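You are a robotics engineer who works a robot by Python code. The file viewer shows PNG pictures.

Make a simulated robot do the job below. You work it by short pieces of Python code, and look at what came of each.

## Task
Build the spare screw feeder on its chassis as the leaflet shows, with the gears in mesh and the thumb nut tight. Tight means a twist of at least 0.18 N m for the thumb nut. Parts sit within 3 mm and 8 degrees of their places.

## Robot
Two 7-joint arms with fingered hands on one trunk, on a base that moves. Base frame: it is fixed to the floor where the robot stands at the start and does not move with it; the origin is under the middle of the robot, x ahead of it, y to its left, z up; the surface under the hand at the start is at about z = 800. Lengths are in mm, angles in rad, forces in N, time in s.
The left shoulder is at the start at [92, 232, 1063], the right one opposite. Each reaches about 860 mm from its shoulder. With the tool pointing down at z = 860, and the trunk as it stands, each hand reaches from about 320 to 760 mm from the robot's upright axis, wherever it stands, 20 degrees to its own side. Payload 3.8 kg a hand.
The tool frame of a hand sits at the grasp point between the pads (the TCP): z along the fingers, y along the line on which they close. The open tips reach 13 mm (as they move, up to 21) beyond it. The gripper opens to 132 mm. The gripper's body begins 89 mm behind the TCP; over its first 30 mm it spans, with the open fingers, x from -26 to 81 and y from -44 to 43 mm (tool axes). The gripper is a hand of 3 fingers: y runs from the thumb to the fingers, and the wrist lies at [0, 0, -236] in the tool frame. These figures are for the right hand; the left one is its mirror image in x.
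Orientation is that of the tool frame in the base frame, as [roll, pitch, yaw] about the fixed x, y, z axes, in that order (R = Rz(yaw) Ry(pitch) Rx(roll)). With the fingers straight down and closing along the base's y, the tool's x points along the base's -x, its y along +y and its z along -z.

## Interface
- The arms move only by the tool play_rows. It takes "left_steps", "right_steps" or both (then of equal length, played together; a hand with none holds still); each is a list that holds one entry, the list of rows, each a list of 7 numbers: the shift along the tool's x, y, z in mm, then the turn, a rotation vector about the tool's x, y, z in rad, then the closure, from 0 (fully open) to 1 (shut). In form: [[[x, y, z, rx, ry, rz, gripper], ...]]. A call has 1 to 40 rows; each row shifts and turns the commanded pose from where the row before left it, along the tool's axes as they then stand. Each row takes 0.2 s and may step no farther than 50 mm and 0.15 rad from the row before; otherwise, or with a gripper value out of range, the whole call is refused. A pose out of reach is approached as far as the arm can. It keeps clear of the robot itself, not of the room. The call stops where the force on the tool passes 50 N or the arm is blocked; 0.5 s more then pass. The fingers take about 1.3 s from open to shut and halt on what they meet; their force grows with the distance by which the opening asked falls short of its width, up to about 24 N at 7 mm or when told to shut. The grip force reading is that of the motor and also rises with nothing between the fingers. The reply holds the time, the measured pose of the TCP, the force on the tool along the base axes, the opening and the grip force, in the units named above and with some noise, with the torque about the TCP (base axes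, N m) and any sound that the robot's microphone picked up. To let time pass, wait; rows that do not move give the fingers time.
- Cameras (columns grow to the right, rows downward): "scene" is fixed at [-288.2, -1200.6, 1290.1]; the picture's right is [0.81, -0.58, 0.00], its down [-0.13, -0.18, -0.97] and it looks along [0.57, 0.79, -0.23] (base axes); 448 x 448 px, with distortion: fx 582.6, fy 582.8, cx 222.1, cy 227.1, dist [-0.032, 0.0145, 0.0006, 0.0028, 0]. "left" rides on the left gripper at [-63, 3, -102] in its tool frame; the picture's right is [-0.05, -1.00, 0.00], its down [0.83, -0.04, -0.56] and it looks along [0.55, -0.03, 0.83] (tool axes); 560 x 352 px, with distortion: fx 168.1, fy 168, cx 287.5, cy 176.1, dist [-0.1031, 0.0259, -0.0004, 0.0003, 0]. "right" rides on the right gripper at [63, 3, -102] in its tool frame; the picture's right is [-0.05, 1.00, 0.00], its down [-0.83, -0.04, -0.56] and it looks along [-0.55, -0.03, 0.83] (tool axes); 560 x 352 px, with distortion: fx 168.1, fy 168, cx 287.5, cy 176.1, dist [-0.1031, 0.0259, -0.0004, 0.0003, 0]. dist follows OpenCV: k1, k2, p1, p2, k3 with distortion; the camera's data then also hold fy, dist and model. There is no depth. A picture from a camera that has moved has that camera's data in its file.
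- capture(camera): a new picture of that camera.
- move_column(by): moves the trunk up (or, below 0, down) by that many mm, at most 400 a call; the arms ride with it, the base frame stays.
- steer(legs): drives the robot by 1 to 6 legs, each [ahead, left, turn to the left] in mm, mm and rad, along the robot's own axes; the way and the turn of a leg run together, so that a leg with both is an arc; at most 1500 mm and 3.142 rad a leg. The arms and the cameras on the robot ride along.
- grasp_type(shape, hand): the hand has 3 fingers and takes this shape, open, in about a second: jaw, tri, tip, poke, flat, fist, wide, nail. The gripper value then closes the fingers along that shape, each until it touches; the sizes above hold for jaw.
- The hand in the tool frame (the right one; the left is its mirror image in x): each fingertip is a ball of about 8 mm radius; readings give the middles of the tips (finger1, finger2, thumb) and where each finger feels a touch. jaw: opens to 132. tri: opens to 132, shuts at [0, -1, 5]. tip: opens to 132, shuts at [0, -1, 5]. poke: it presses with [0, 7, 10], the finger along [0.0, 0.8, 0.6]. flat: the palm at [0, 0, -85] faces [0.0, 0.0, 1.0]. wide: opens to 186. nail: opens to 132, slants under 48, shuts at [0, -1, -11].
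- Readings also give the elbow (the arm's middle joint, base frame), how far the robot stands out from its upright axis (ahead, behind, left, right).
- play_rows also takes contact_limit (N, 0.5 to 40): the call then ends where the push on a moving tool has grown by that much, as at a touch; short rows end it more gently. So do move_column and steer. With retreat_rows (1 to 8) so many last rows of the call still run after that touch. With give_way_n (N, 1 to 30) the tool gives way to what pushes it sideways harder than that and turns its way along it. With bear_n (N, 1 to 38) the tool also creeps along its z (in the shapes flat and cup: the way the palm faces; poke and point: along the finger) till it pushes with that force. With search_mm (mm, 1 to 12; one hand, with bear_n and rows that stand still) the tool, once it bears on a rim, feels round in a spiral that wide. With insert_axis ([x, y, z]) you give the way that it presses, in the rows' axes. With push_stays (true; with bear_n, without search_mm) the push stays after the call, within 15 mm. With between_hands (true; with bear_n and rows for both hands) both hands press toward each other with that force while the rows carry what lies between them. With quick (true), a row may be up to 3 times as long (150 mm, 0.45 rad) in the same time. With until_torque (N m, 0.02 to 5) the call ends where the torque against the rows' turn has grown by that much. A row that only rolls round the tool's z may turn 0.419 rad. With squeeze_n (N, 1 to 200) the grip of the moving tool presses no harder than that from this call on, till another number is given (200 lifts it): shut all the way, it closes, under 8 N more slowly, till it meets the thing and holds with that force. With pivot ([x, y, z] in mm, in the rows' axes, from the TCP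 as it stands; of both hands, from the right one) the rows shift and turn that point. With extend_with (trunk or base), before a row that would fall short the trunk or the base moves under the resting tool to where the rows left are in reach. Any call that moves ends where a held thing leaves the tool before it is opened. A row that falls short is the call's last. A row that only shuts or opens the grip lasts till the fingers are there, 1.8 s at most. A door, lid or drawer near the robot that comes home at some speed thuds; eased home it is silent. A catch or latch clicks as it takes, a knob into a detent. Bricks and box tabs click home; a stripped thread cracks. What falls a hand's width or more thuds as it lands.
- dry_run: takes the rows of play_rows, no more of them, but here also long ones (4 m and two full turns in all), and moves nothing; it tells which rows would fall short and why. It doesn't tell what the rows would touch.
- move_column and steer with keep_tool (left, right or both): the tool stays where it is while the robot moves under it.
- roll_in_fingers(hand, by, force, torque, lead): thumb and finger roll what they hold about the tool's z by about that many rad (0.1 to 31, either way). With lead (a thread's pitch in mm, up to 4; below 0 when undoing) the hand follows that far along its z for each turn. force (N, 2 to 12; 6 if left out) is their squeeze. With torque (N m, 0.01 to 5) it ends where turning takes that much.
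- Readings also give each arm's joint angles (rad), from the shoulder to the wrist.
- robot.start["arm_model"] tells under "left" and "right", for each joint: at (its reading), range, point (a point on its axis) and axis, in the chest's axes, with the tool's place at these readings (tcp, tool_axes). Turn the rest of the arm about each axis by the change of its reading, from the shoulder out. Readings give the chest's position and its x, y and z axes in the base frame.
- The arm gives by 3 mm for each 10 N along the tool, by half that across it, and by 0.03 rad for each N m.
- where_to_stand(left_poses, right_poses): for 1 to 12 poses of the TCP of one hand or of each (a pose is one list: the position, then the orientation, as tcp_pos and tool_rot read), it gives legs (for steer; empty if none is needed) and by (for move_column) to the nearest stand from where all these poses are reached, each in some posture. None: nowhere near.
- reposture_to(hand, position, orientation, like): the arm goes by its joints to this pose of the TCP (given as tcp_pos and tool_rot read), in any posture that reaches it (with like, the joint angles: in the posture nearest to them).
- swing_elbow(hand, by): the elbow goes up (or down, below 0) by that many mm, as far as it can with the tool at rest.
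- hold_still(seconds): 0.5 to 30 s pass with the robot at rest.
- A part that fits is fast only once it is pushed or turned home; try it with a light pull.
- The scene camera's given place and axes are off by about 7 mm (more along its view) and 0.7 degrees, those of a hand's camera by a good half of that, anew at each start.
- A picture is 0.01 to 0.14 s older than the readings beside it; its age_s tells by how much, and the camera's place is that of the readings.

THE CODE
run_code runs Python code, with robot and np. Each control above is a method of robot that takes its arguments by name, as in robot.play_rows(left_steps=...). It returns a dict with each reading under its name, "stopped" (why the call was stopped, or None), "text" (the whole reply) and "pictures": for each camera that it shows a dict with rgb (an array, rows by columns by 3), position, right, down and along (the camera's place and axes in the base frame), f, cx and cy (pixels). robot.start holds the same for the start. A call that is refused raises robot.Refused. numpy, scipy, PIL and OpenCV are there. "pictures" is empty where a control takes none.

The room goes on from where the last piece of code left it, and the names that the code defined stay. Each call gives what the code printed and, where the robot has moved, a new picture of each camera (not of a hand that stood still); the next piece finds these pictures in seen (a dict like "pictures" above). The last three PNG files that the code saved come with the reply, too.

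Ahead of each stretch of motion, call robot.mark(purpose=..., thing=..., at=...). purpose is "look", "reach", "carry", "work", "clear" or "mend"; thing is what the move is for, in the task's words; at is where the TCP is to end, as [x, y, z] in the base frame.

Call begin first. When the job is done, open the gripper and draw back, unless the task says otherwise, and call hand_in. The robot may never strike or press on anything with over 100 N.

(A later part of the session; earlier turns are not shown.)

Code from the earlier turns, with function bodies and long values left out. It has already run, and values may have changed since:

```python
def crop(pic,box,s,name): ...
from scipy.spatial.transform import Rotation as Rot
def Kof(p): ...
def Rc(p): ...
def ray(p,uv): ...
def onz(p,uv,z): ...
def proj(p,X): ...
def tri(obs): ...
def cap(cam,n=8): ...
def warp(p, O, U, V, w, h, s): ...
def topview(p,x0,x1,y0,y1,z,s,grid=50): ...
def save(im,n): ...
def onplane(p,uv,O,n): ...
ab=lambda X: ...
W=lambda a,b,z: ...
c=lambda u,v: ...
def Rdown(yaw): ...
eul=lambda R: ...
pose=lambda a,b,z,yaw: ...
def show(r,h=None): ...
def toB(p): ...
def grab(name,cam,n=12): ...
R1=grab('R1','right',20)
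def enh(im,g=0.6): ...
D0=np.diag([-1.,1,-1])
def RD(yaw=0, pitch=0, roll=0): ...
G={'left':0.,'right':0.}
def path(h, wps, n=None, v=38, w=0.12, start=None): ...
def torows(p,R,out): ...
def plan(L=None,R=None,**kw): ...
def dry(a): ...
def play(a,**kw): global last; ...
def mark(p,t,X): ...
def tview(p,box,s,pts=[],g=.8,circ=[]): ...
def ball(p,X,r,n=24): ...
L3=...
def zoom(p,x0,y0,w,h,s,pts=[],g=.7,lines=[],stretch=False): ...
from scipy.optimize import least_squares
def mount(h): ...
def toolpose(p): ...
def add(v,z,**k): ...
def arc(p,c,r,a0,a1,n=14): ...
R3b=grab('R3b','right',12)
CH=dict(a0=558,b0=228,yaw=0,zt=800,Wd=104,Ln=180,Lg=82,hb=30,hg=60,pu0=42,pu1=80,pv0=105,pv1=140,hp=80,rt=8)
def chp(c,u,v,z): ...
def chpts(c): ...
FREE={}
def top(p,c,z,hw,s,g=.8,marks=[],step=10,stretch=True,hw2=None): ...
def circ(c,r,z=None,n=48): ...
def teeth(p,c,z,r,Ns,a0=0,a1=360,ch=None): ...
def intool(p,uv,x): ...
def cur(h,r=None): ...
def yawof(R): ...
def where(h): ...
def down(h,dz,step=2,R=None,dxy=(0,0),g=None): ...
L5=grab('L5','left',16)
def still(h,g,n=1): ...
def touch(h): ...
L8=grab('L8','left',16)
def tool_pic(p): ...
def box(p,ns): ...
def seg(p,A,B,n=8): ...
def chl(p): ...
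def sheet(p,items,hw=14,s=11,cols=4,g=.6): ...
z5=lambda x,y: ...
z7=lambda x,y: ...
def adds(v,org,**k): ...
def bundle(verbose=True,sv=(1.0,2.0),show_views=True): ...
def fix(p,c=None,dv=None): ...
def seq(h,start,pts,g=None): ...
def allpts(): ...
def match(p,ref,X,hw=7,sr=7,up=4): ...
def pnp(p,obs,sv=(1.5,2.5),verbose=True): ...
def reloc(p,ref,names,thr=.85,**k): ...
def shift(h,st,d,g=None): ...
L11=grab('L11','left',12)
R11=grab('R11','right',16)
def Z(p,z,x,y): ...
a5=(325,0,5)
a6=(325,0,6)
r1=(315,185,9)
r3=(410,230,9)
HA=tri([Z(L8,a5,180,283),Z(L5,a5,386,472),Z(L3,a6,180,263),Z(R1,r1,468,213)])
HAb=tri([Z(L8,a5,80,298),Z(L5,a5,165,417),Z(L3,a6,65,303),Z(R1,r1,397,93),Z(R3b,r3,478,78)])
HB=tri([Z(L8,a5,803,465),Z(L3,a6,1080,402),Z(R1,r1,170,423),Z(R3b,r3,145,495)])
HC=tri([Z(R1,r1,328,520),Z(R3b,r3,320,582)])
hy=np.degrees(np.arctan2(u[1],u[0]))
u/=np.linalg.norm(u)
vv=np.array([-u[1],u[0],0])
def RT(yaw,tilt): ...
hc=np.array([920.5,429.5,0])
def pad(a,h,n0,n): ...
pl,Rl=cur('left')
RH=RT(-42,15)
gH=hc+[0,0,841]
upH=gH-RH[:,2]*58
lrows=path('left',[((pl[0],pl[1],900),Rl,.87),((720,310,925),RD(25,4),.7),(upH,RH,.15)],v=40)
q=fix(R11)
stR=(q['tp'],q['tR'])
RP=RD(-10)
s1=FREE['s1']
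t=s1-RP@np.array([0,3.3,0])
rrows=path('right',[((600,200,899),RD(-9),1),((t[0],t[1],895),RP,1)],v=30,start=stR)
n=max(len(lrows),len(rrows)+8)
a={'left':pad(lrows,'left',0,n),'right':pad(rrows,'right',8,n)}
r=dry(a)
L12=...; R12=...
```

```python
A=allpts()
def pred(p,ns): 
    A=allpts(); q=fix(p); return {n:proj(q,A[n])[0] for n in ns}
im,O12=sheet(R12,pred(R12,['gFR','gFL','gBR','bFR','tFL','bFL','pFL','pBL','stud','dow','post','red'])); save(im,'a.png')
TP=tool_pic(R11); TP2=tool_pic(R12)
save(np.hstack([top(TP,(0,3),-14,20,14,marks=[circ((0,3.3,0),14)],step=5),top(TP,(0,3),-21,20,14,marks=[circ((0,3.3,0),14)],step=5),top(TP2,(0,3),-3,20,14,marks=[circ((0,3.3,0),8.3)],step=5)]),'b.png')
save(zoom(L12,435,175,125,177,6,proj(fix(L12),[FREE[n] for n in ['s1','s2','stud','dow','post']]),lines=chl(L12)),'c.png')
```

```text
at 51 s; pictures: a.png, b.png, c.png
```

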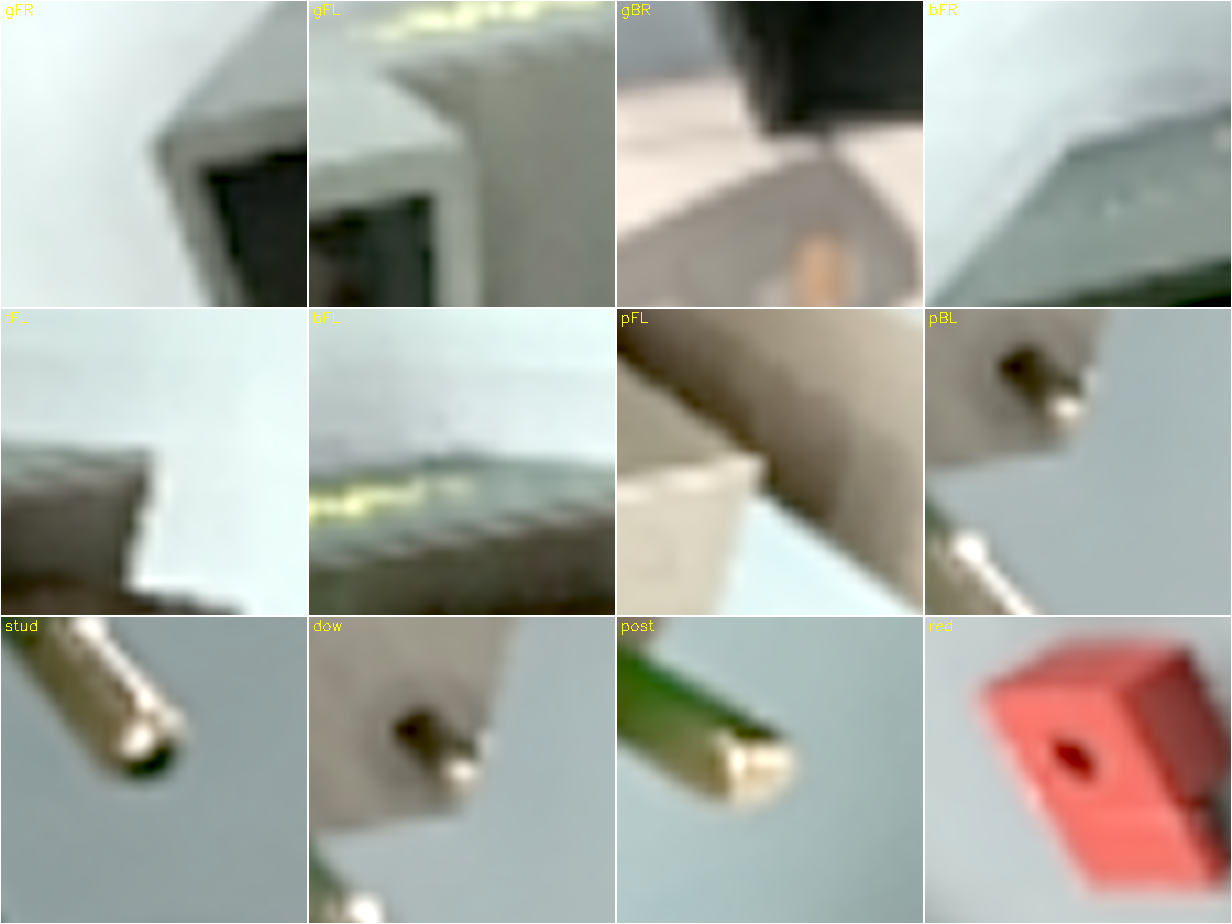

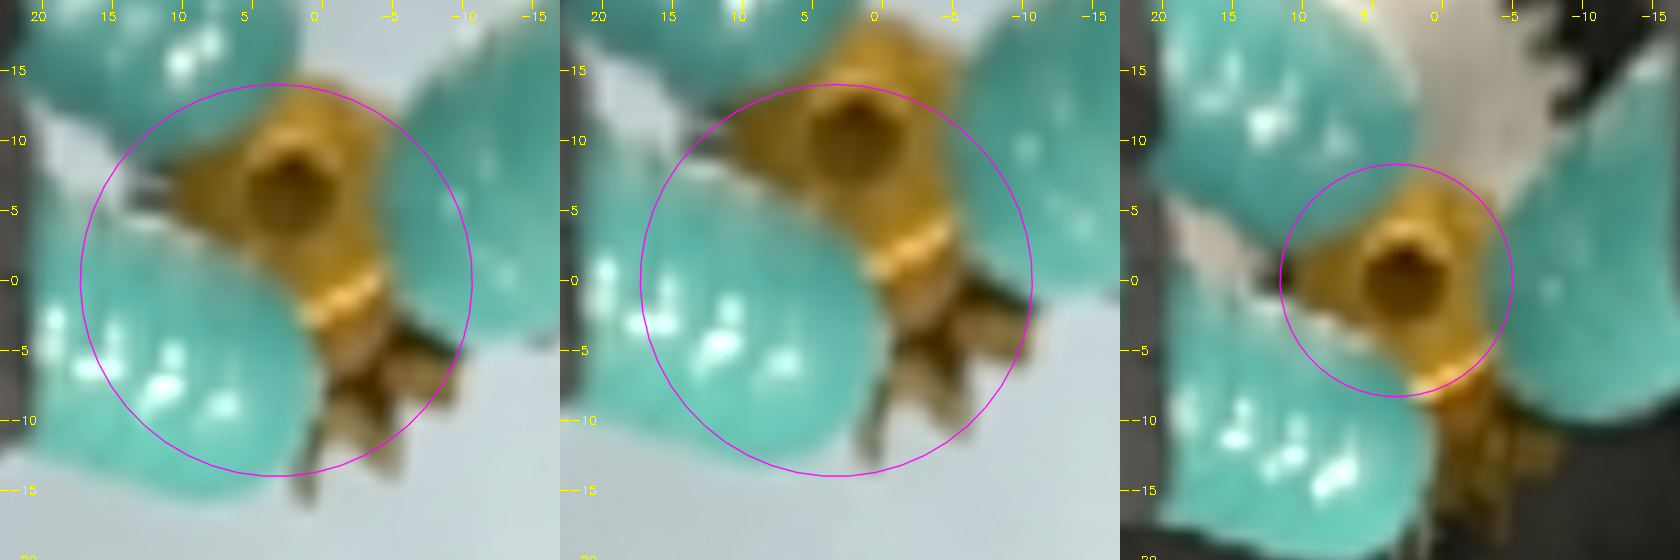

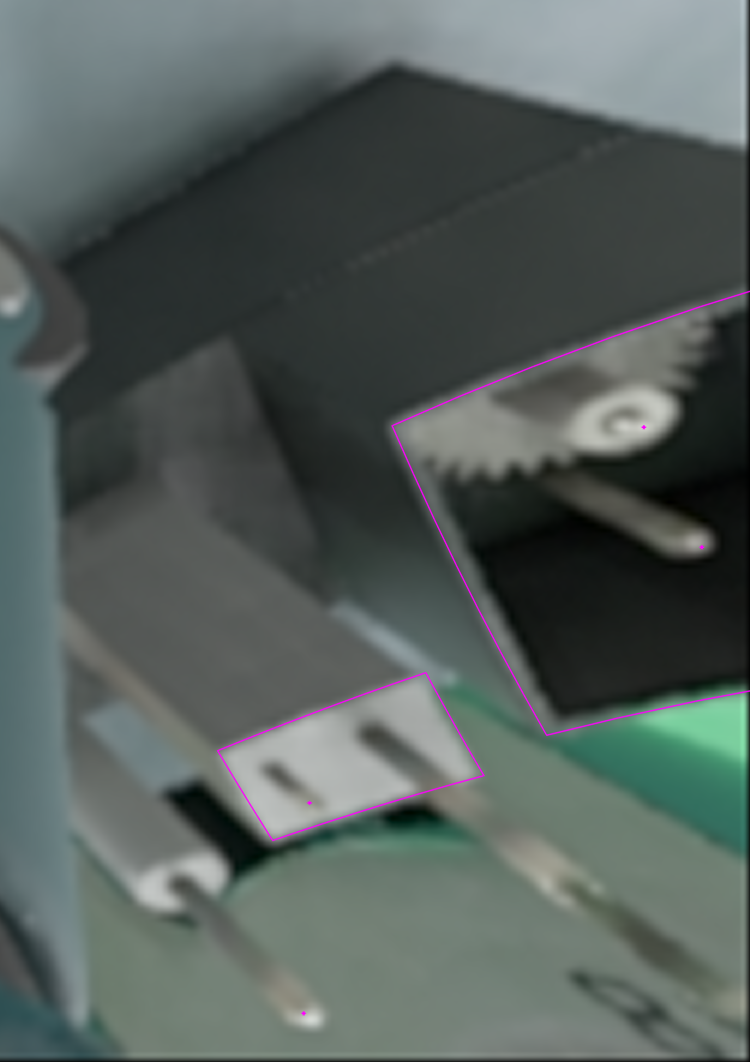

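```python
adds('R12',O12,gFR=(151,143),gFL=(468,141),gBR=(763,143),bFR=(1068,147),tFL=(157,452),bFL=(462,454),pFL=(766,459),pBL=(1070,447),stud=(150,750),dow=(468,763),post=(762,769),red=(1074,759))
add('L12',(435,175,6),gBL=(391,424),gFL=(548,738),bBR=(397,61),pBL=(218,752),pBR=(428,672),pFR=(486,776),pFL=(272,842),s1=(695,544),post=(310,1018))
bundle(show_views=False)
s1,s2=FREE['s1'],FREE['s2']
print(teeth(R12,s2,846.5,26,[26],-75,5),teeth(L12,s2,846.5,26,[26],105,165),teeth(L11,s2,846.5,26,[26],5,110))
save(np.hstack([top(R12,s2,846.5,40,8,marks=[circ(s2,28)]),top(L12,s2,846.5,40,8,marks=[circ(s2,28)])]),'a.png')
q=fix(R12); print(q['tp'],yawof(q['tR']),q['tR'][:,2])
```

```text
cost 94.9893139578843 rms 0.28706871304510895
left [-0.89  1.11  2.63  5.54 -0.34  2.47] +- [0.4  0.34 0.6  1.79 1.79 1.74]
right [-1.32  4.24 -4.74  1.73 -2.31  0.25] +- [0.4  0.35 0.64 1.89 1.78 1.87]
scene [ -7.   -11.79   3.25   6.97  10.04  -6.28] +- [5.3  5.76 5.51 2.98 4.46 2.68]
{'a0': 559.32, 'b0': 227.32, 'yaw': -1.2, 'zt': 803.08, 'Wd': 108.55, 'Ln': 188.07, 'Lg': 84.08, 'hb': 35.59, 'hg': 64.21, 'pu0': 46.06, 'pu1': 80.3, 'pv0': 112.0, 'pv1': 149.34, 'hp': 84.06, 'rt': 7.83}
dow [631.46 368.7  892.95] +- [0.46 0.5  0.78]
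pin [626.72  94.7  817.83] +- [0.67 0.63 1.15]
pin2 [669.78 165.86 816.99] +- [0.58 0.82 1.03]
post [616.8  395.77 908.81] +- [0.51 0.52 0.69]
red [585.    40.1  813.87] +- [0.6  0.77 1.08]
rh1 [620.79 -39.92 806.71] +- [1.06 2.21 2.33]
rh2 [622.14 -56.74 807.82] +- [1.1  2.48 2.37]
s1 [587.4  267.48 859.16] +- [0.45 0.47 0.7 ]
s2 [625.93 266.12 859.14] +- [0.47 0.5  0.73]
stud [630.95 350.24 918.8 ] +- [0.44 0.46 0.72]
wh [783.43 411.32 816.7 ] +- [0.58 0.58 0.9 ]
big [('R4b', 'bBR', [-0.5, 1.4]), ('S1', 'gFL', [-1.0, -0.5])]
[(26, 15.35, -0.23)] [(26, 7.55, -0.43)] [(26, 9.46, -1.84)]
[586.57 263.37 895.25] -10.068918097692107 [-0.  0. -1.]
at 51 s; pictures: a.png
```

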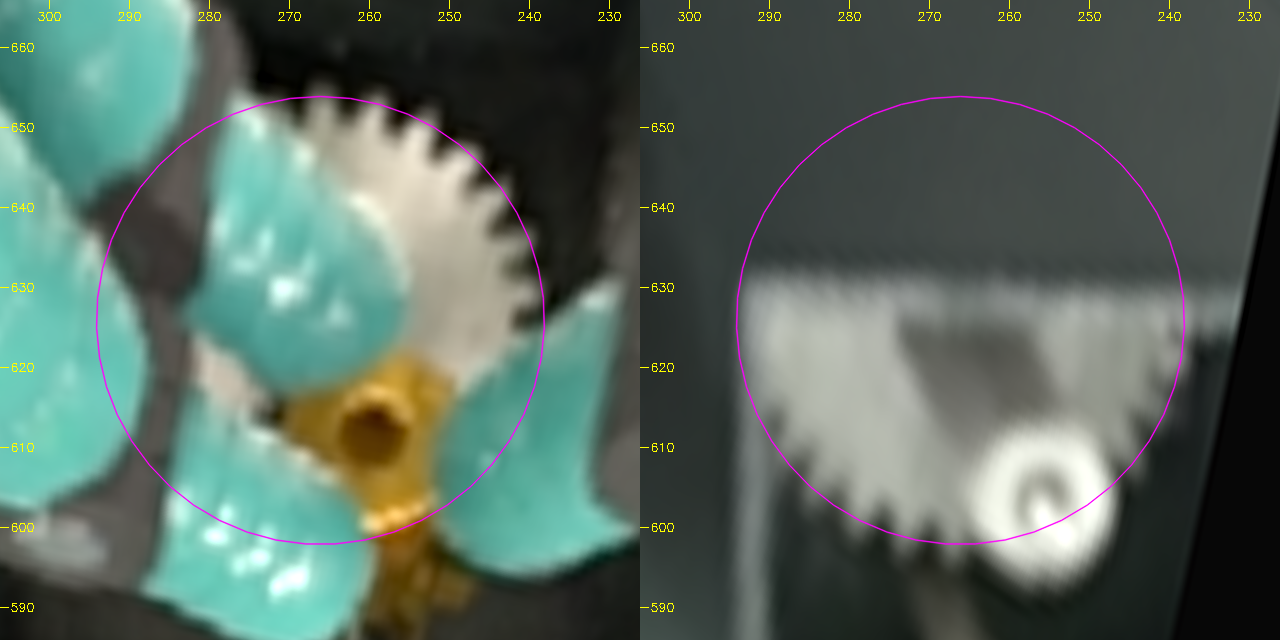

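```python
RP=RD(-24); off=np.array([-0.6,2.2,0]); t=s1-RP@off; st=(q['tp'],q['tR'])
a={'right':path('right',[((t[0],t[1],882.5),RP,1)],start=st,v=6,w=.07)}
mark('carry','brass pinion',(t[0],t[1],882.5)); play(a); touch('right')
R13=grab('R13','right',16); L13=grab('L13','left',12)
st=reloc(R13,R12,['gFR','gFL','gBR','bFR','tFL','pFL','pBL','red'])
print('bore',st[0]+st[1]@(off+[0,0,21]),'shaft',s1)
reloc(L13,L12,['gBL','gFL','bBR','pBL','pBR','pFR','pFL'])
b=st[0]+st[1]@(off+[0,0,21]); ql=fix(L13)
save(zoom(L13,490,215,70,100,10,proj(ql,[s1,s2]),lines=[proj(ql,circ(b,14)),proj(ql,circ(b+[0,0,6],14))]),'a.png')
TP2=tool_pic(R13); save(np.hstack([top(TP2,(0,3),-21,20,14,marks=[circ((0.6,2.2,0),14)],step=5),top(TP2,(0,3),-3,20,14,marks=[circ((0.6,2.2,0),8.3)],step=5)]),'b.png')
```

```text
stopped: None
right ab [586.78 266.11 881.5 ] F [-0.05  0.19 -0.2 ] T [0.015, -0.017, 0.02] w 5.5 gf 11.6 q [2.05, 0.97, -1.19, 2.14, 1.75, -1.63, 0.5]
['clock: 52.5', "right joints allow a turn about the tool's z of: [2.443, -3.491]"]
['right_touch: [[6.9, 6.9, 4.7], [-7.0, 6.9, 4.6], [0.3, -5.1, 4.5]]']
[('gFR', 0.99), ('gFL', 0.79), ('gBR', 0.98), ('bFR', 0.98), ('tFL', 0.99), ('pFL', 0.88), ('pBL', 0.93), ('red', 0.98)]
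dv [ 2.25  1.36 -1.46  0.25 -2.75 -0.86] res [[-0.4, -0.5], [0.0, 0.3], [1.4, -0.4], [-0.3, -0.0], [-0.1, 0.7], [0.4, -0.2], [0.1, 0.2]] 
 tcp [586.44 266.07 880.63] yaw -23.83 [0.002, -0.0045, -1.0]
bore [587.92 267.74 859.63] shaft [587.4  267.48 859.16]
[('gBL', 0.98), ('gFL', 0.98), ('bBR', 1.0), ('pBL', 0.99), ('pBR', 0.99), ('pFR', 0.95), ('pFL', 1.0)]
dv [-0.12 -0.14  0.25  0.05 -1.17 -0.36] res [[0.2, -0.0], [-0.1, -0.1], [-0.0, -0.0], [-0.0, 0.0], [0.0, 0.0], [-0.2, 0.1], [0.1, 0.1]] 
 tcp [909.15 440.9  894.89] yaw -42.01 [0.1954, -0.1722, -0.9655]
at 52 s; pictures: scene, right, a.png, b.png
```

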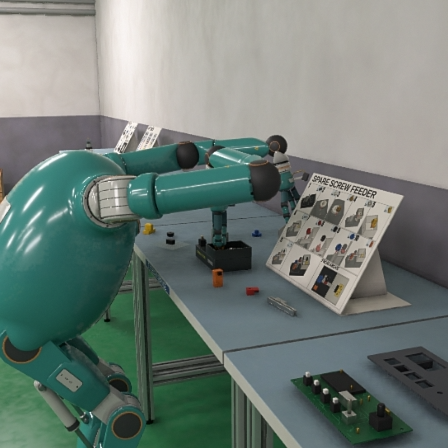

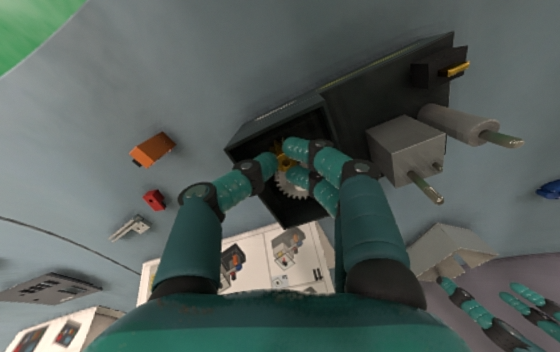

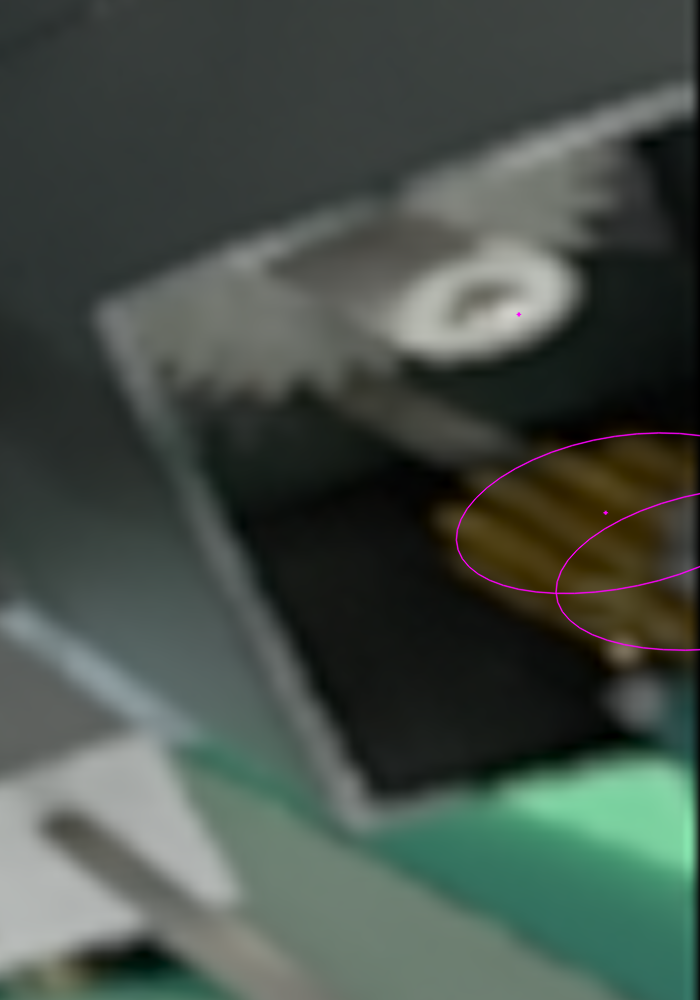

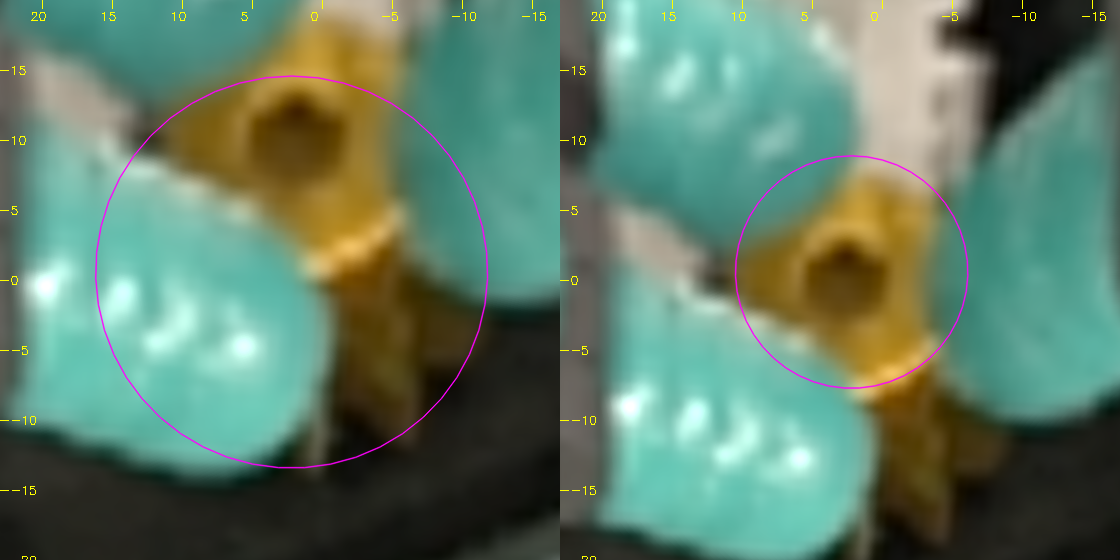

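```python
mark('work','brass pinion',(586,265.8,861))
play(still('right',1,2),bear_n=6,search_mm=3); where('right'); touch('right')
R14=grab('R14','right',16); L14=grab('L14','left',12)
st=reloc(R14,R13,['gFR','gFL','gBR','bFR','tFL','pFL','pBL','red'])
save(zoom(L14,490,215,70,100,10),'a.png'); save(zoom(R14,235,115,110,110,9),'b.png')
```

```text
stopped: None
right ab [587.14 262.99 861.7 ] F [0.73 1.45 6.3 ] T [0.113, -0.031, -0.02] w 5.5 gf 12.5 q [1.99, 0.97, -1.18, 2.17, 1.69, -1.62, 0.5]
['clock: 71.5', "right joints allow a turn about the tool's z of: [2.443, -3.491]", 'the right tool went since the first touch: [-0.3, -2.0, 0.2]']
right tcp [586.79 263.6  862.5 ] yaw -23.76 z axis [0.0058, 0.0044, -1.0] tips [[12.0, 10.9, 4.5], [-12.0, 9.4, 3.9], [-0.1, -7.9, 1.6]]
['right_touch: [[7.3, 8.5, 13.2], [-7.1, 7.7, 12.6], [0.3, -2.5, 2.8]]']
[('gFR', 1.0), ('gFL', 0.93), ('gBR', 0.93), ('bFR', 0.99), ('tFL', 0.99), ('pFL', 0.91), ('pBL', 0.88), ('red', 0.98)]
dv [ 0.26 -0.08 -1.42 -2.08 -0.95 -0.78] res [[-0.1, 0.2], [0.1, -0.3], [0.5, 1.2], [-0.1, -0.1], [-0.0, 0.1], [-0.0, -0.2], [-0.2, 0.0], [0.0, -0.4]] 
 tcp [587.06 263.52 861.08] yaw -23.80 [0.0067, 0.0023, -1.0]
at 72 s; pictures: scene, right, a.png, b.png
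```

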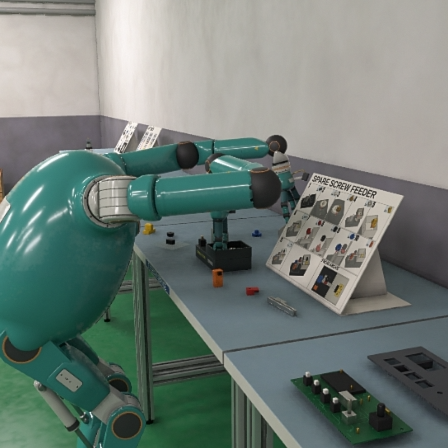

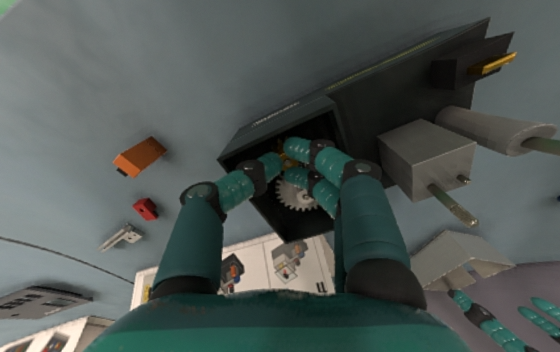

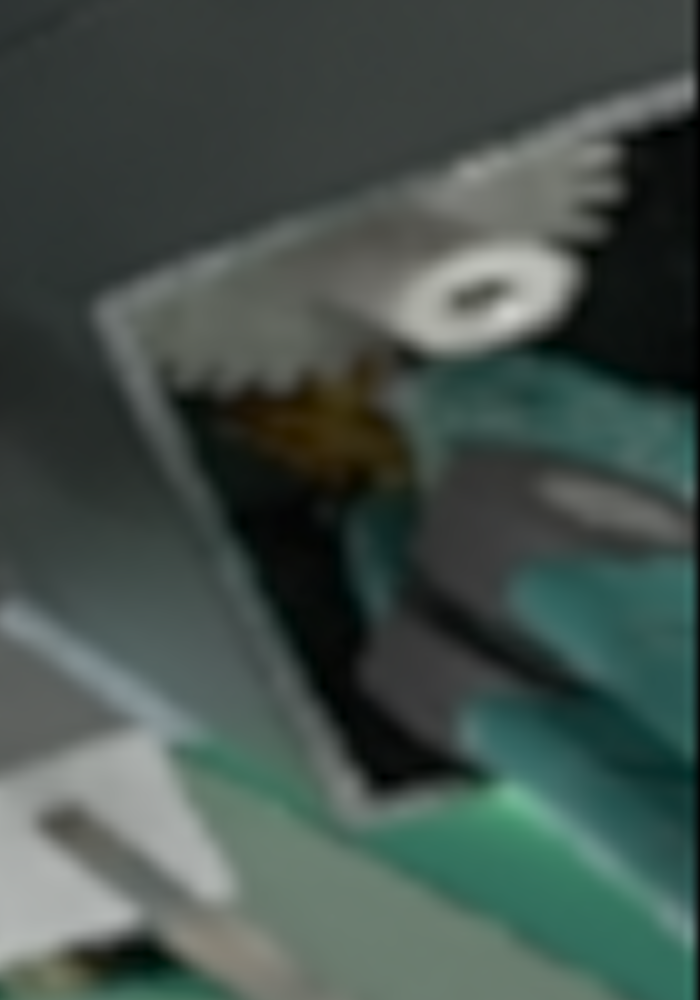

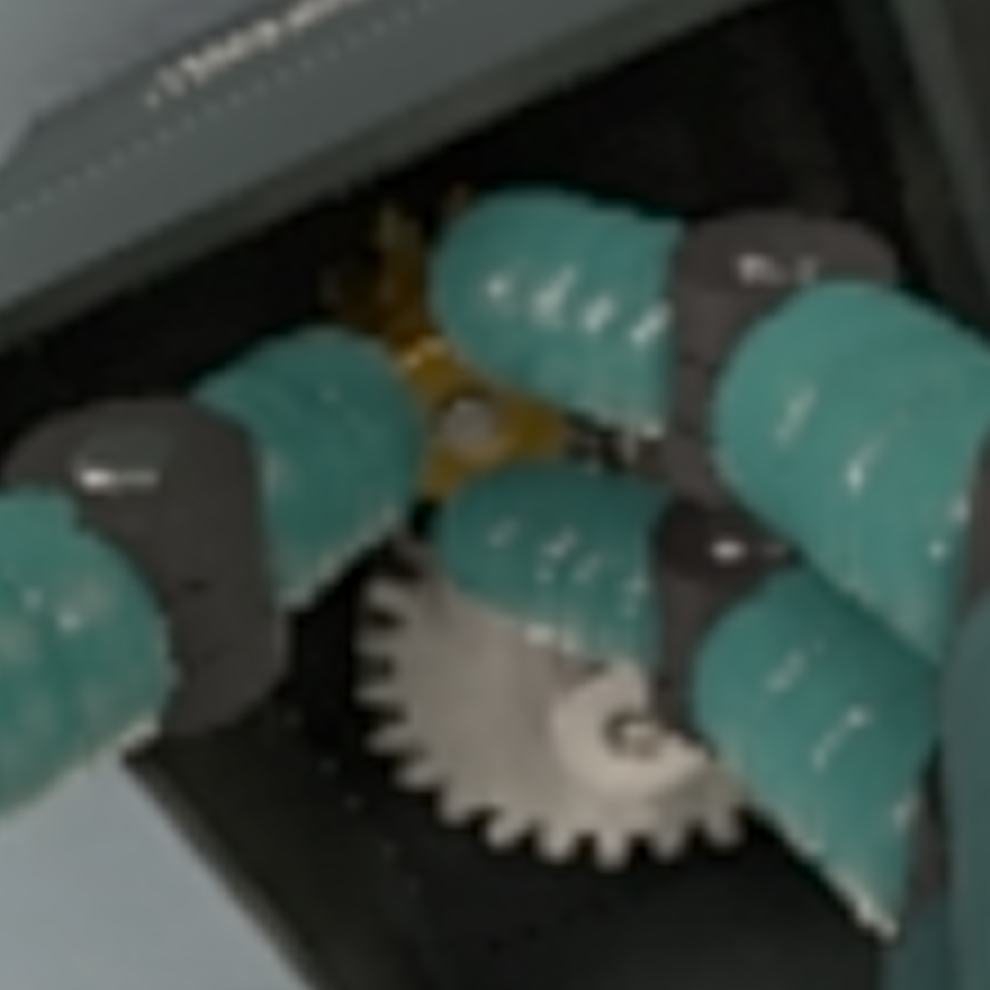

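```python
save(zoom(L14,225,60,135,150,8),'a.png')
```

```text
at 72 s; pictures: a.png
```

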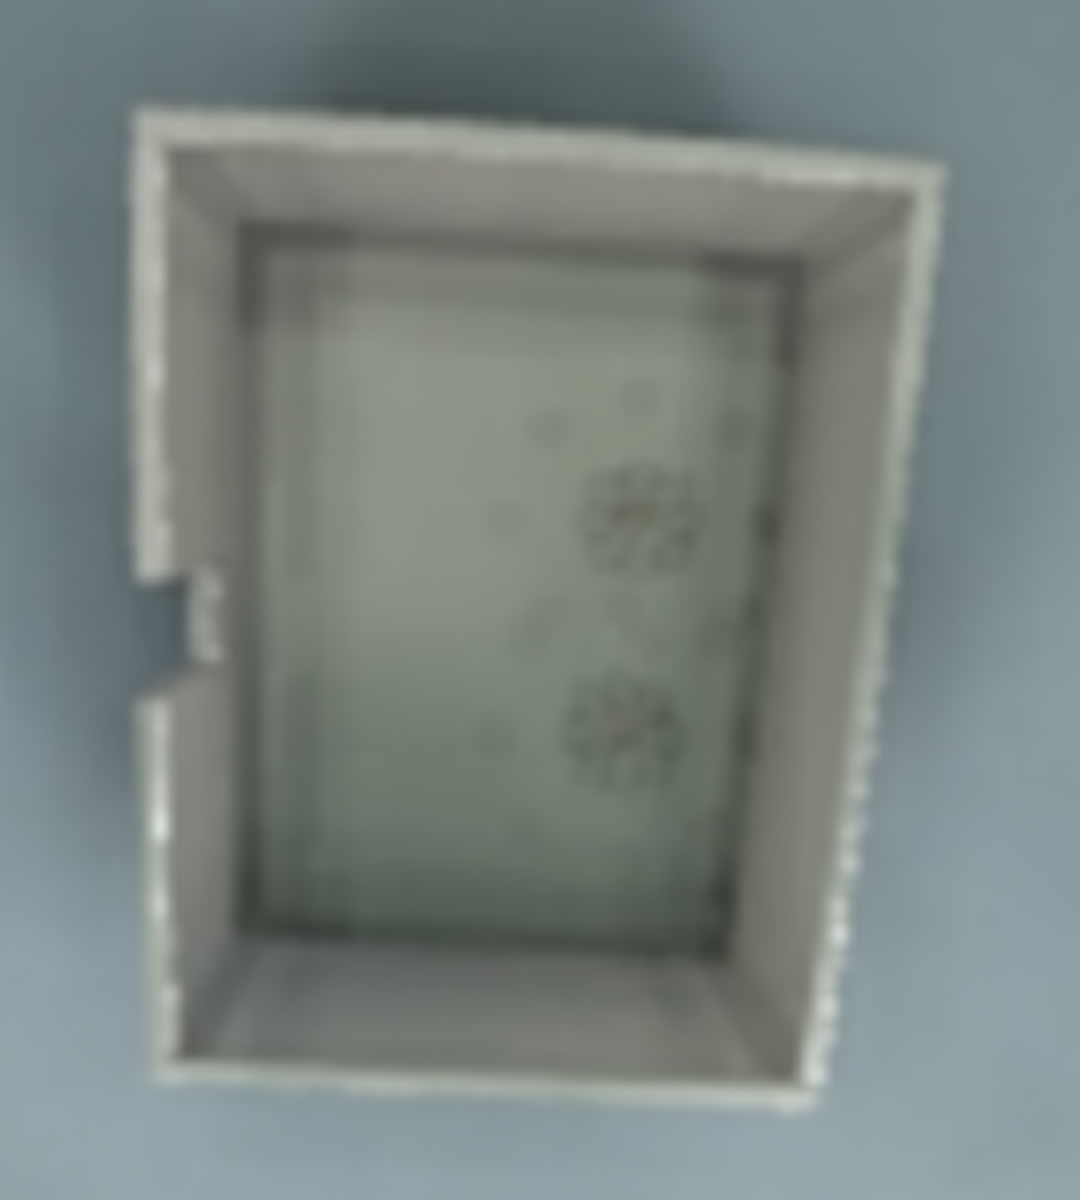

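```python
L14['dv']=L13['dv']
def fitrigid(obs,x0,free=(0,1,2,3),prior=None):
    # obs: (pic, model point, uv); x=(a,b,z,yaw deg,rx deg,ry deg)
    x0=np.array(list(x0)+[0]*(6-len(x0)),float); free=list(free); cams=[fix(o[0]) for o in obs]
    def T(x): return Rot.from_euler('z',x[3],degrees=True).as_matrix()@Rot.from_rotvec(np.radians([x[4],x[5],0])).as_matrix()
    def f(y):
        x=x0.copy(); x[free]=y
        r=np.concatenate([proj(c,x[:3]+T(x)@np.array(o[1],float))[0]-o[2] for c,o in zip(cams,obs)])/.35
        return np.r_[r,(y-x0[free])/np.array(prior)] if prior is not None else r
    s=least_squares(f,x0[free],loss='soft_l1',f_scale=2); x=x0.copy(); x[free]=s.x
    print('pose',x,'+-',np.sqrt(np.diag(np.linalg.pinv(s.jac.T@s.jac))),'res',(s.fun[:2*len(obs)].reshape(-1,2)*.35).round(1).tolist()); return x,T(x)
zp=lambda z,x,y:np.array([z[0]+x/z[2],z[1]+y/z[2]])
z=(225,60,8); hw_,hl_=54.27,42.04
HP,HR=fitrigid([(L14,(hw_,hl_,0),zp(z,135,108)),(L14,(hw_,-hl_,0),zp(z,947,162)),(L14,(-hw_,-hl_,0),zp(z,815,1110)),(L14,(-hw_,hl_,0),zp(z,153,1085))],(920,429,853,-42))
for nm,uv,dz in [('slot',(137,583),0),('slot',(141,700),0),('pin',(636,520),-32),('pin',(622,727),-32),('floor',(240,225),-46),('floor',(730,962),-46),('slot bottom',(190,615),-32)]:
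    print(nm,HR.T@(onz(fix(L14),zp(z,*uv),HP[2]+dz)-HP[:3]))
RH=RT(HP[3],15); gH=HP[:3]+HR@np.array([-1.2,0.5,-11]); q=fix(L14)
mark('clear','brass pinion',(587,264,905))
play({'right':[[0,0,-1.2,0,0,0,.88],[0,0,0,0,0,0,.88]]})
pr,Rr=cur('right')
lr=path('left',[(gH,RH,.18)],start=(q['tp'],q['tR']),v=12)
rr=path('right',[((pr[0],pr[1],885),Rr,.88),((600,258,915),RD(-15),.72)],v=12)
n=max(len(lr),len(rr)); mark('reach','hopper',gH)
play({'left':pad(lr,'left',0,n),'right':pad(rr,'right',0,n)}); where('left'); print(gH)
R15=grab('R15','right',20); L15=grab('L15','left',12)
reloc(R15,R12,['gFR','gFL','gBR','bFR','tFL','pFL','pBL','red'])
save(top(R15,(610,267),846.5,50,10,marks=[circ(s2,28),circ(s1,14)]),'a.png'); save(zoom(L15,480,190,80,110,9),'b.png')
```

```text
pose [920.91 429.54 856.29 -42.55   0.     0.  ] +- [0.18 0.18 0.41 0.15] res [[-0.1, 0.1], [-0.0, 0.2], [0.6, 0.1], [-0.3, -0.5]]
slot [ 6.19 42.08  0.  ]
slot [-6.83 41.87  0.  ]
pin [ 15.06 -16.16 -32.  ]
pin [-12.66 -16.54 -32.  ]
floor [ 50.93  38.86 -46.  ]
floor [-51.22 -38.34 -46.  ]
slot bottom [ -0.43  42.8  -32.  ]
stopped: None
right ab [586.2  261.17 860.2 ] F [-0.15 -0.56  2.9 ] T [0.015, -0.017, 0.0] w 12.9 gf 0.1 q [1.99, 0.97, -1.19, 2.17, 1.69, -1.62, 0.5]
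['clock: 72.4', "right joints allow a turn about the tool's z of: [2.443, -3.491]"]
stopped: None
left ab [920.55 430.15 844.7 ] F [ 0.79 -0.61 -0.4 ] T [-0.01, -0.003, 0.02] w 109.2 gf 0.0 q [2.05, 0.65, -1.33, 0.76, -1.48, 1.34, -1.76]
right ab [600.95 257.84 914.7 ] F [0.3 0.4 0.5] T [0.042, -0.04, 0.04] w 35.7 gf 0.0 q [2.06, 0.99, -1.1, 2.08, 1.8, -1.71, 0.29]
['clock: 74.1', "left joints allow a turn about the tool's z of: [1.222, -4.712]", "right joints allow a turn about the tool's z of: [2.793, -3.316]"]
left tcp [920.38 429.95 844.99] yaw -42.64 z axis [0.1889, -0.172, -0.9668] tips [[-12.1, 62.4, 4.4], [12.7, 63.1, 4.9], [0.3, -63.4, 3.6]]
[920.36 430.72 845.29]
[('gFR', 0.96), ('gFL', 0.74), ('gBR', 0.8), ('bFR', 0.92), ('tFL', 0.99), ('pFL', 0.81), ('pBL', 0.88), ('red', 0.99)]
dv [-0.6   0.77 -1.62 -0.51  0.45  0.46] res [[0.4, -0.2], [-1.6, 4.4], [1.0, 0.2], [-0.5, -1.1], [-0.0, -0.1]] 
 tcp [601.18 258.19 913.32] yaw -15.23 [0.0034, -0.0013, -1.0]
at 74 s; pictures: scene, right, left, a.png, b.png
```

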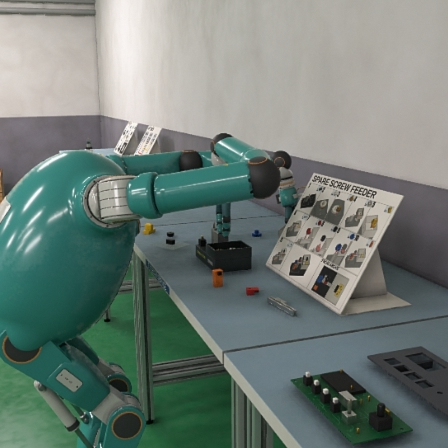

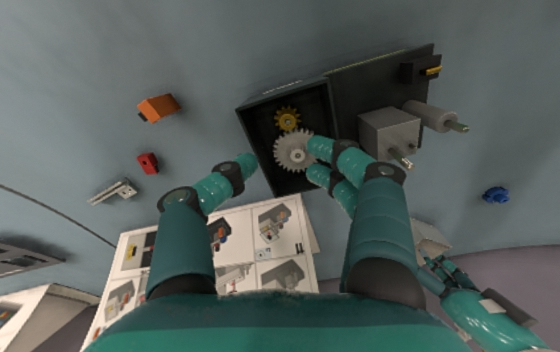

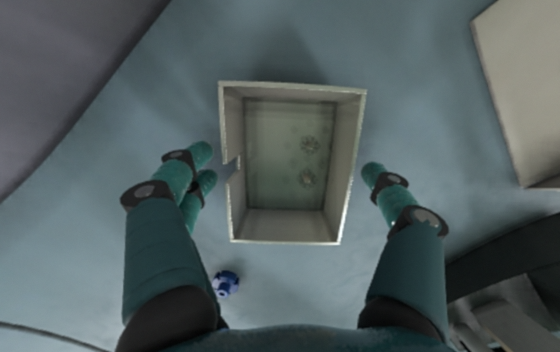

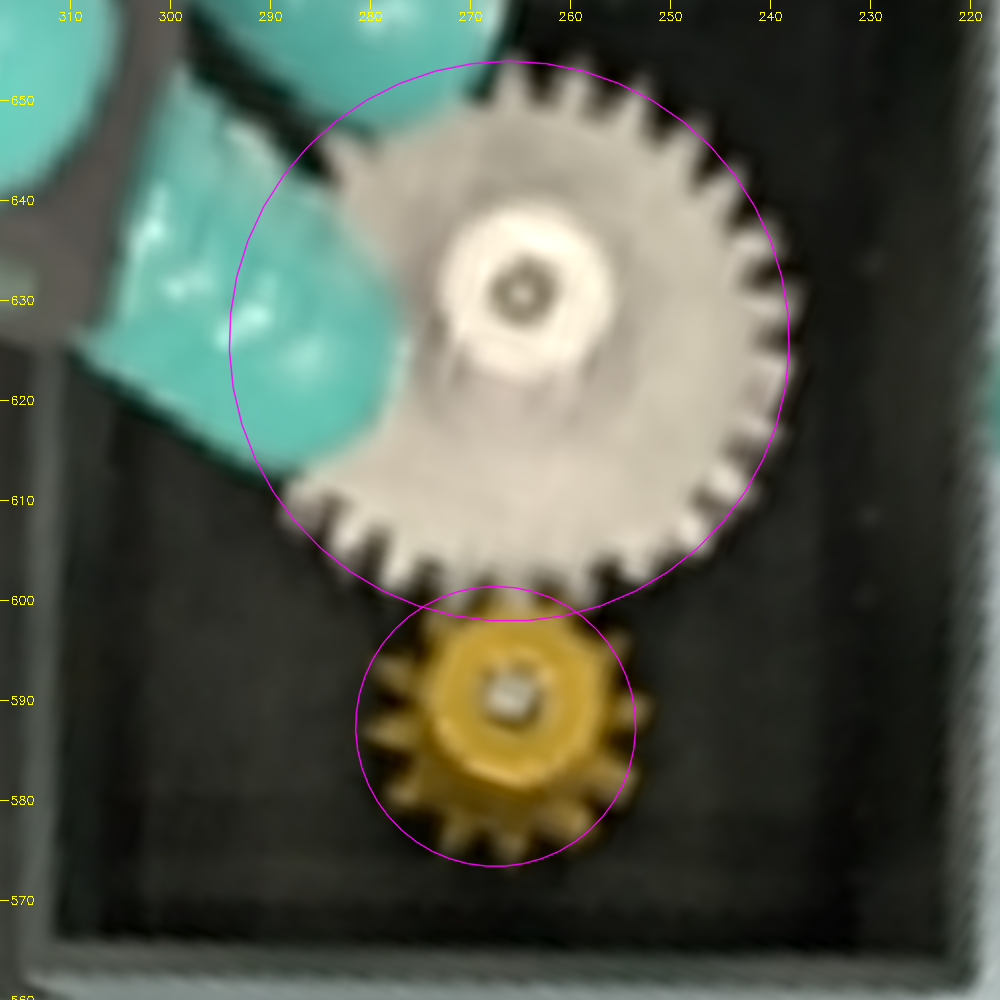

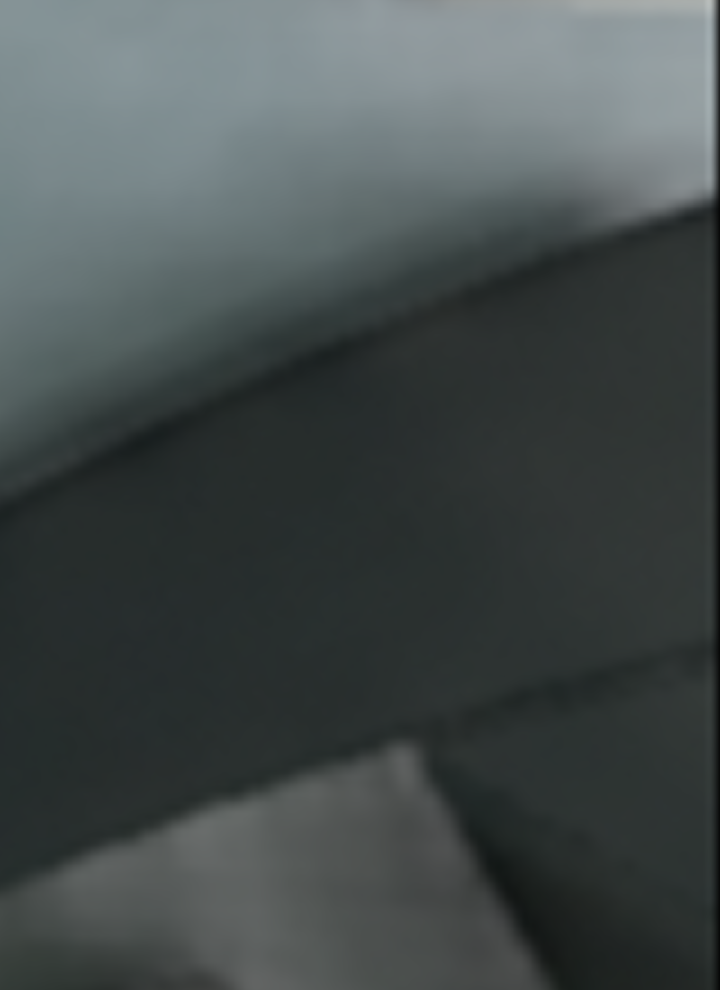

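```python
mark('reach','hopper',gH)
play(still('left',1.0),squeeze_n=16); where('left'); touch('left')
L16=grab('L16','left',12)
save(zoom(L16,195,65,190,190,6),'a.png')
```

```text
stopped: None
left ab [920.67 430.08 844.7 ] F [ 0.55  0.26 -0.5 ] T [-0.067, 0.054, -0.01] w 78.4 gf 15.5 q [2.05, 0.65, -1.33, 0.76, -1.48, 1.34, -1.76]
['clock: 76.1', "left joints allow a turn about the tool's z of: [1.222, -4.712]"]
left tcp [920.57 429.92 844.98] yaw -42.62 z axis [0.189, -0.1726, -0.9667] tips [[-12.3, 46.2, 5.3], [12.0, 46.6, 4.7], [0.1, -50.5, 4.3]]
['left_touch: [[-12.4, 40.0, 5.0], [10.5, 40.6, 5.0], [0.0, -44.1, 3.6]]']
at 76 s; pictures: scene, left, a.png
```

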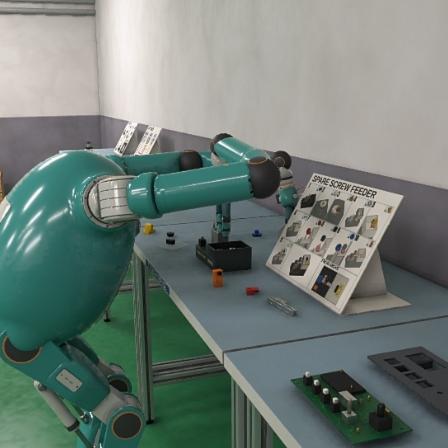

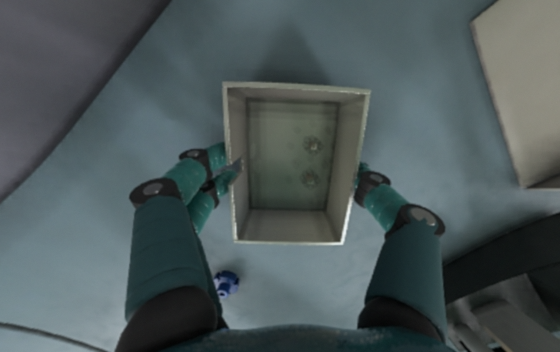

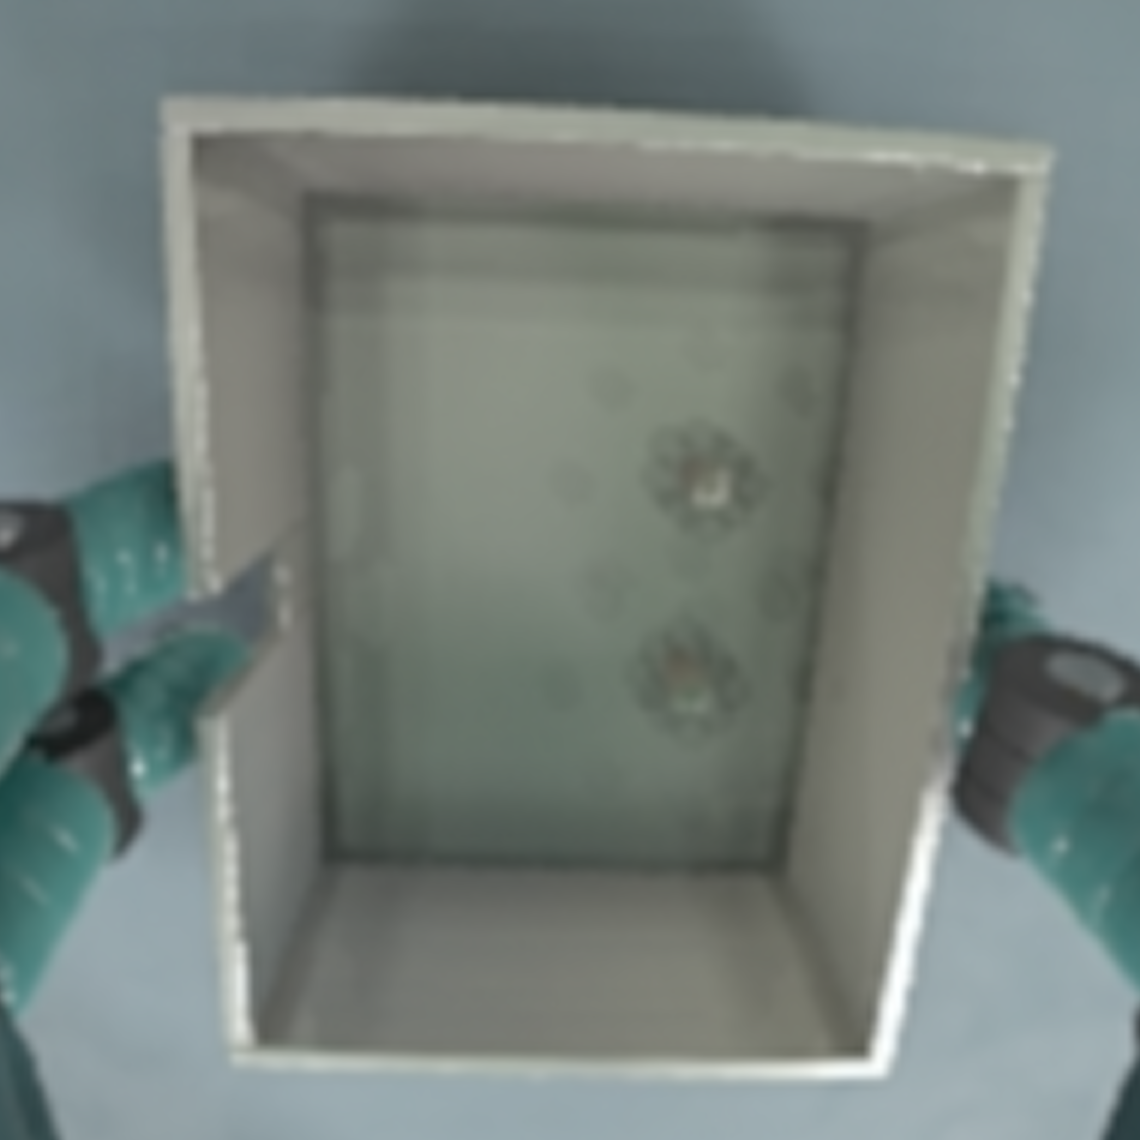

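```python
z=(195,65,6); TH=tool_pic(L16)
hx,hR=fitrigid([(TH,(hw_,hl_,0),zp(z,161,97)),(TH,(hw_,-hl_,0),zp(z,1057,146)),(TH,(-hw_,-hl_,0),zp(z,886,1080)),(TH,(-hw_,hl_,0),zp(z,229,1066))],(0,0,11,0,0,15),free=range(6))
def toolfor(Xo,Ro,x,Rx):
    # tool pose that puts an object (pose x,Rx in the tool-level frame) at Xo,Ro
    T=Ro@Rx.T; return np.array(Xo,float)-T@x[:3], T@D0
Rz=lambda d:Rot.from_euler('z',d,degrees=True).as_matrix()
gc=chp(CH,CH['Wd']/2,CH['Lg']/2,CH['hg']); print(gc)
tH,RH2=toolfor(gc+[0,0,52+14],Rz(CH['yaw']),hx,hR); print(tH,RH2[:,2])
pl,Rl=cur('left'); q=fix(R15)
lr=path('left',[(pl+[-8,0,40],Rl,1),((790,370,975),RT(-22,15),1),((660,280,980),RH2,1),(tH+[0,0,25],RH2,1),(tH,RH2,1)],v=34)
rr=path('right',[((606,170,915),RD(-8),.72),((612,95,905),RD(0),.72)],start=(q['tp'],q['tR']),v=34)
n=max(len(lr),len(rr)); a={'left':pad(lr,'left',0,n),'right':pad(rr,'right',0,n)}
r=dry(a)
if 'every row is in reach' in r['text']:
    mark('carry','hopper',tH); play(a); where('left'); touch('left')
    R16=grab('R16','right',20); L17=grab('L17','left',12); S6=grab('S6','scene',4)
    save(zoom(R16,360,20,200,200,6,lines=chl(R16)),'a.png'); save(zoom(L17,60,30,360,260,4,lines=chl(L17)),'b.png'); save(zoom(S6,185,190,100,95,10),'c.png')
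```

```text
pose [ 4.18 -2.33 10.7   0.11  0.06 14.87] +- [0.15 0.15 0.2  0.12 0.34 0.27] res [[-0.1, -0.0], [-0.0, 0.2], [0.3, -0.0], [-0.1, -0.1]]
[614.46 268.21 867.29]
[613.22 270.57 921.87] [ 0.26 -0.01 -0.97]
dry: 15 rows; every row is in reach
left fingertips at the last pose, as now bent (base frame): [[690.0, 134.0, 922.0], [667.0, 140.0, 916.0], [650.0, 45.0, 920.0]]
right fingertips at the last pose, as now bent (base frame): [[610.0, -46.0, 901.0], [634.0, -53.0, 901.0], [608.0, -101.0, 902.0]]
stopped: None
left ab [614.04 268.17 925.5 ] F [-0.56  0.15 -3.4 ] T [-0.01, -0.003, -0.01] w 78.0 gf 16.3 q [2.38, 0.61, -1.37, 1.9, -1.49, 1.54, 0.21]
right ab [611.29  94.65 905.  ] F [ 0.07  0.12 -0.1 ] T [0.011, 0.034, 0.07] w 35.8 gf 0.1 q [1.82, 1.49, -0.98, 2.18, 1.83, -1.69, -0.4]
['clock: 79.5', "left joints allow a turn about the tool's z of: [3.142, -2.793]", "right joints allow a turn about the tool's z of: [3.316, -2.618]"]
left tcp [613.31 270.8  924.31] yaw -1.02 z axis [0.2551, -0.0048, -0.9669] tips [[-12.3, 46.2, 5.3], [12.0, 46.6, 4.7], [0.1, -50.5, 4.3]]
['left_touch: [[-12.3, 41.3, 5.2], [10.7, 41.6, 5.0], [-0.4, -43.8, 3.9]]']
at 79 s; pictures: scene, right, left, a.png, b.png, c.png
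```

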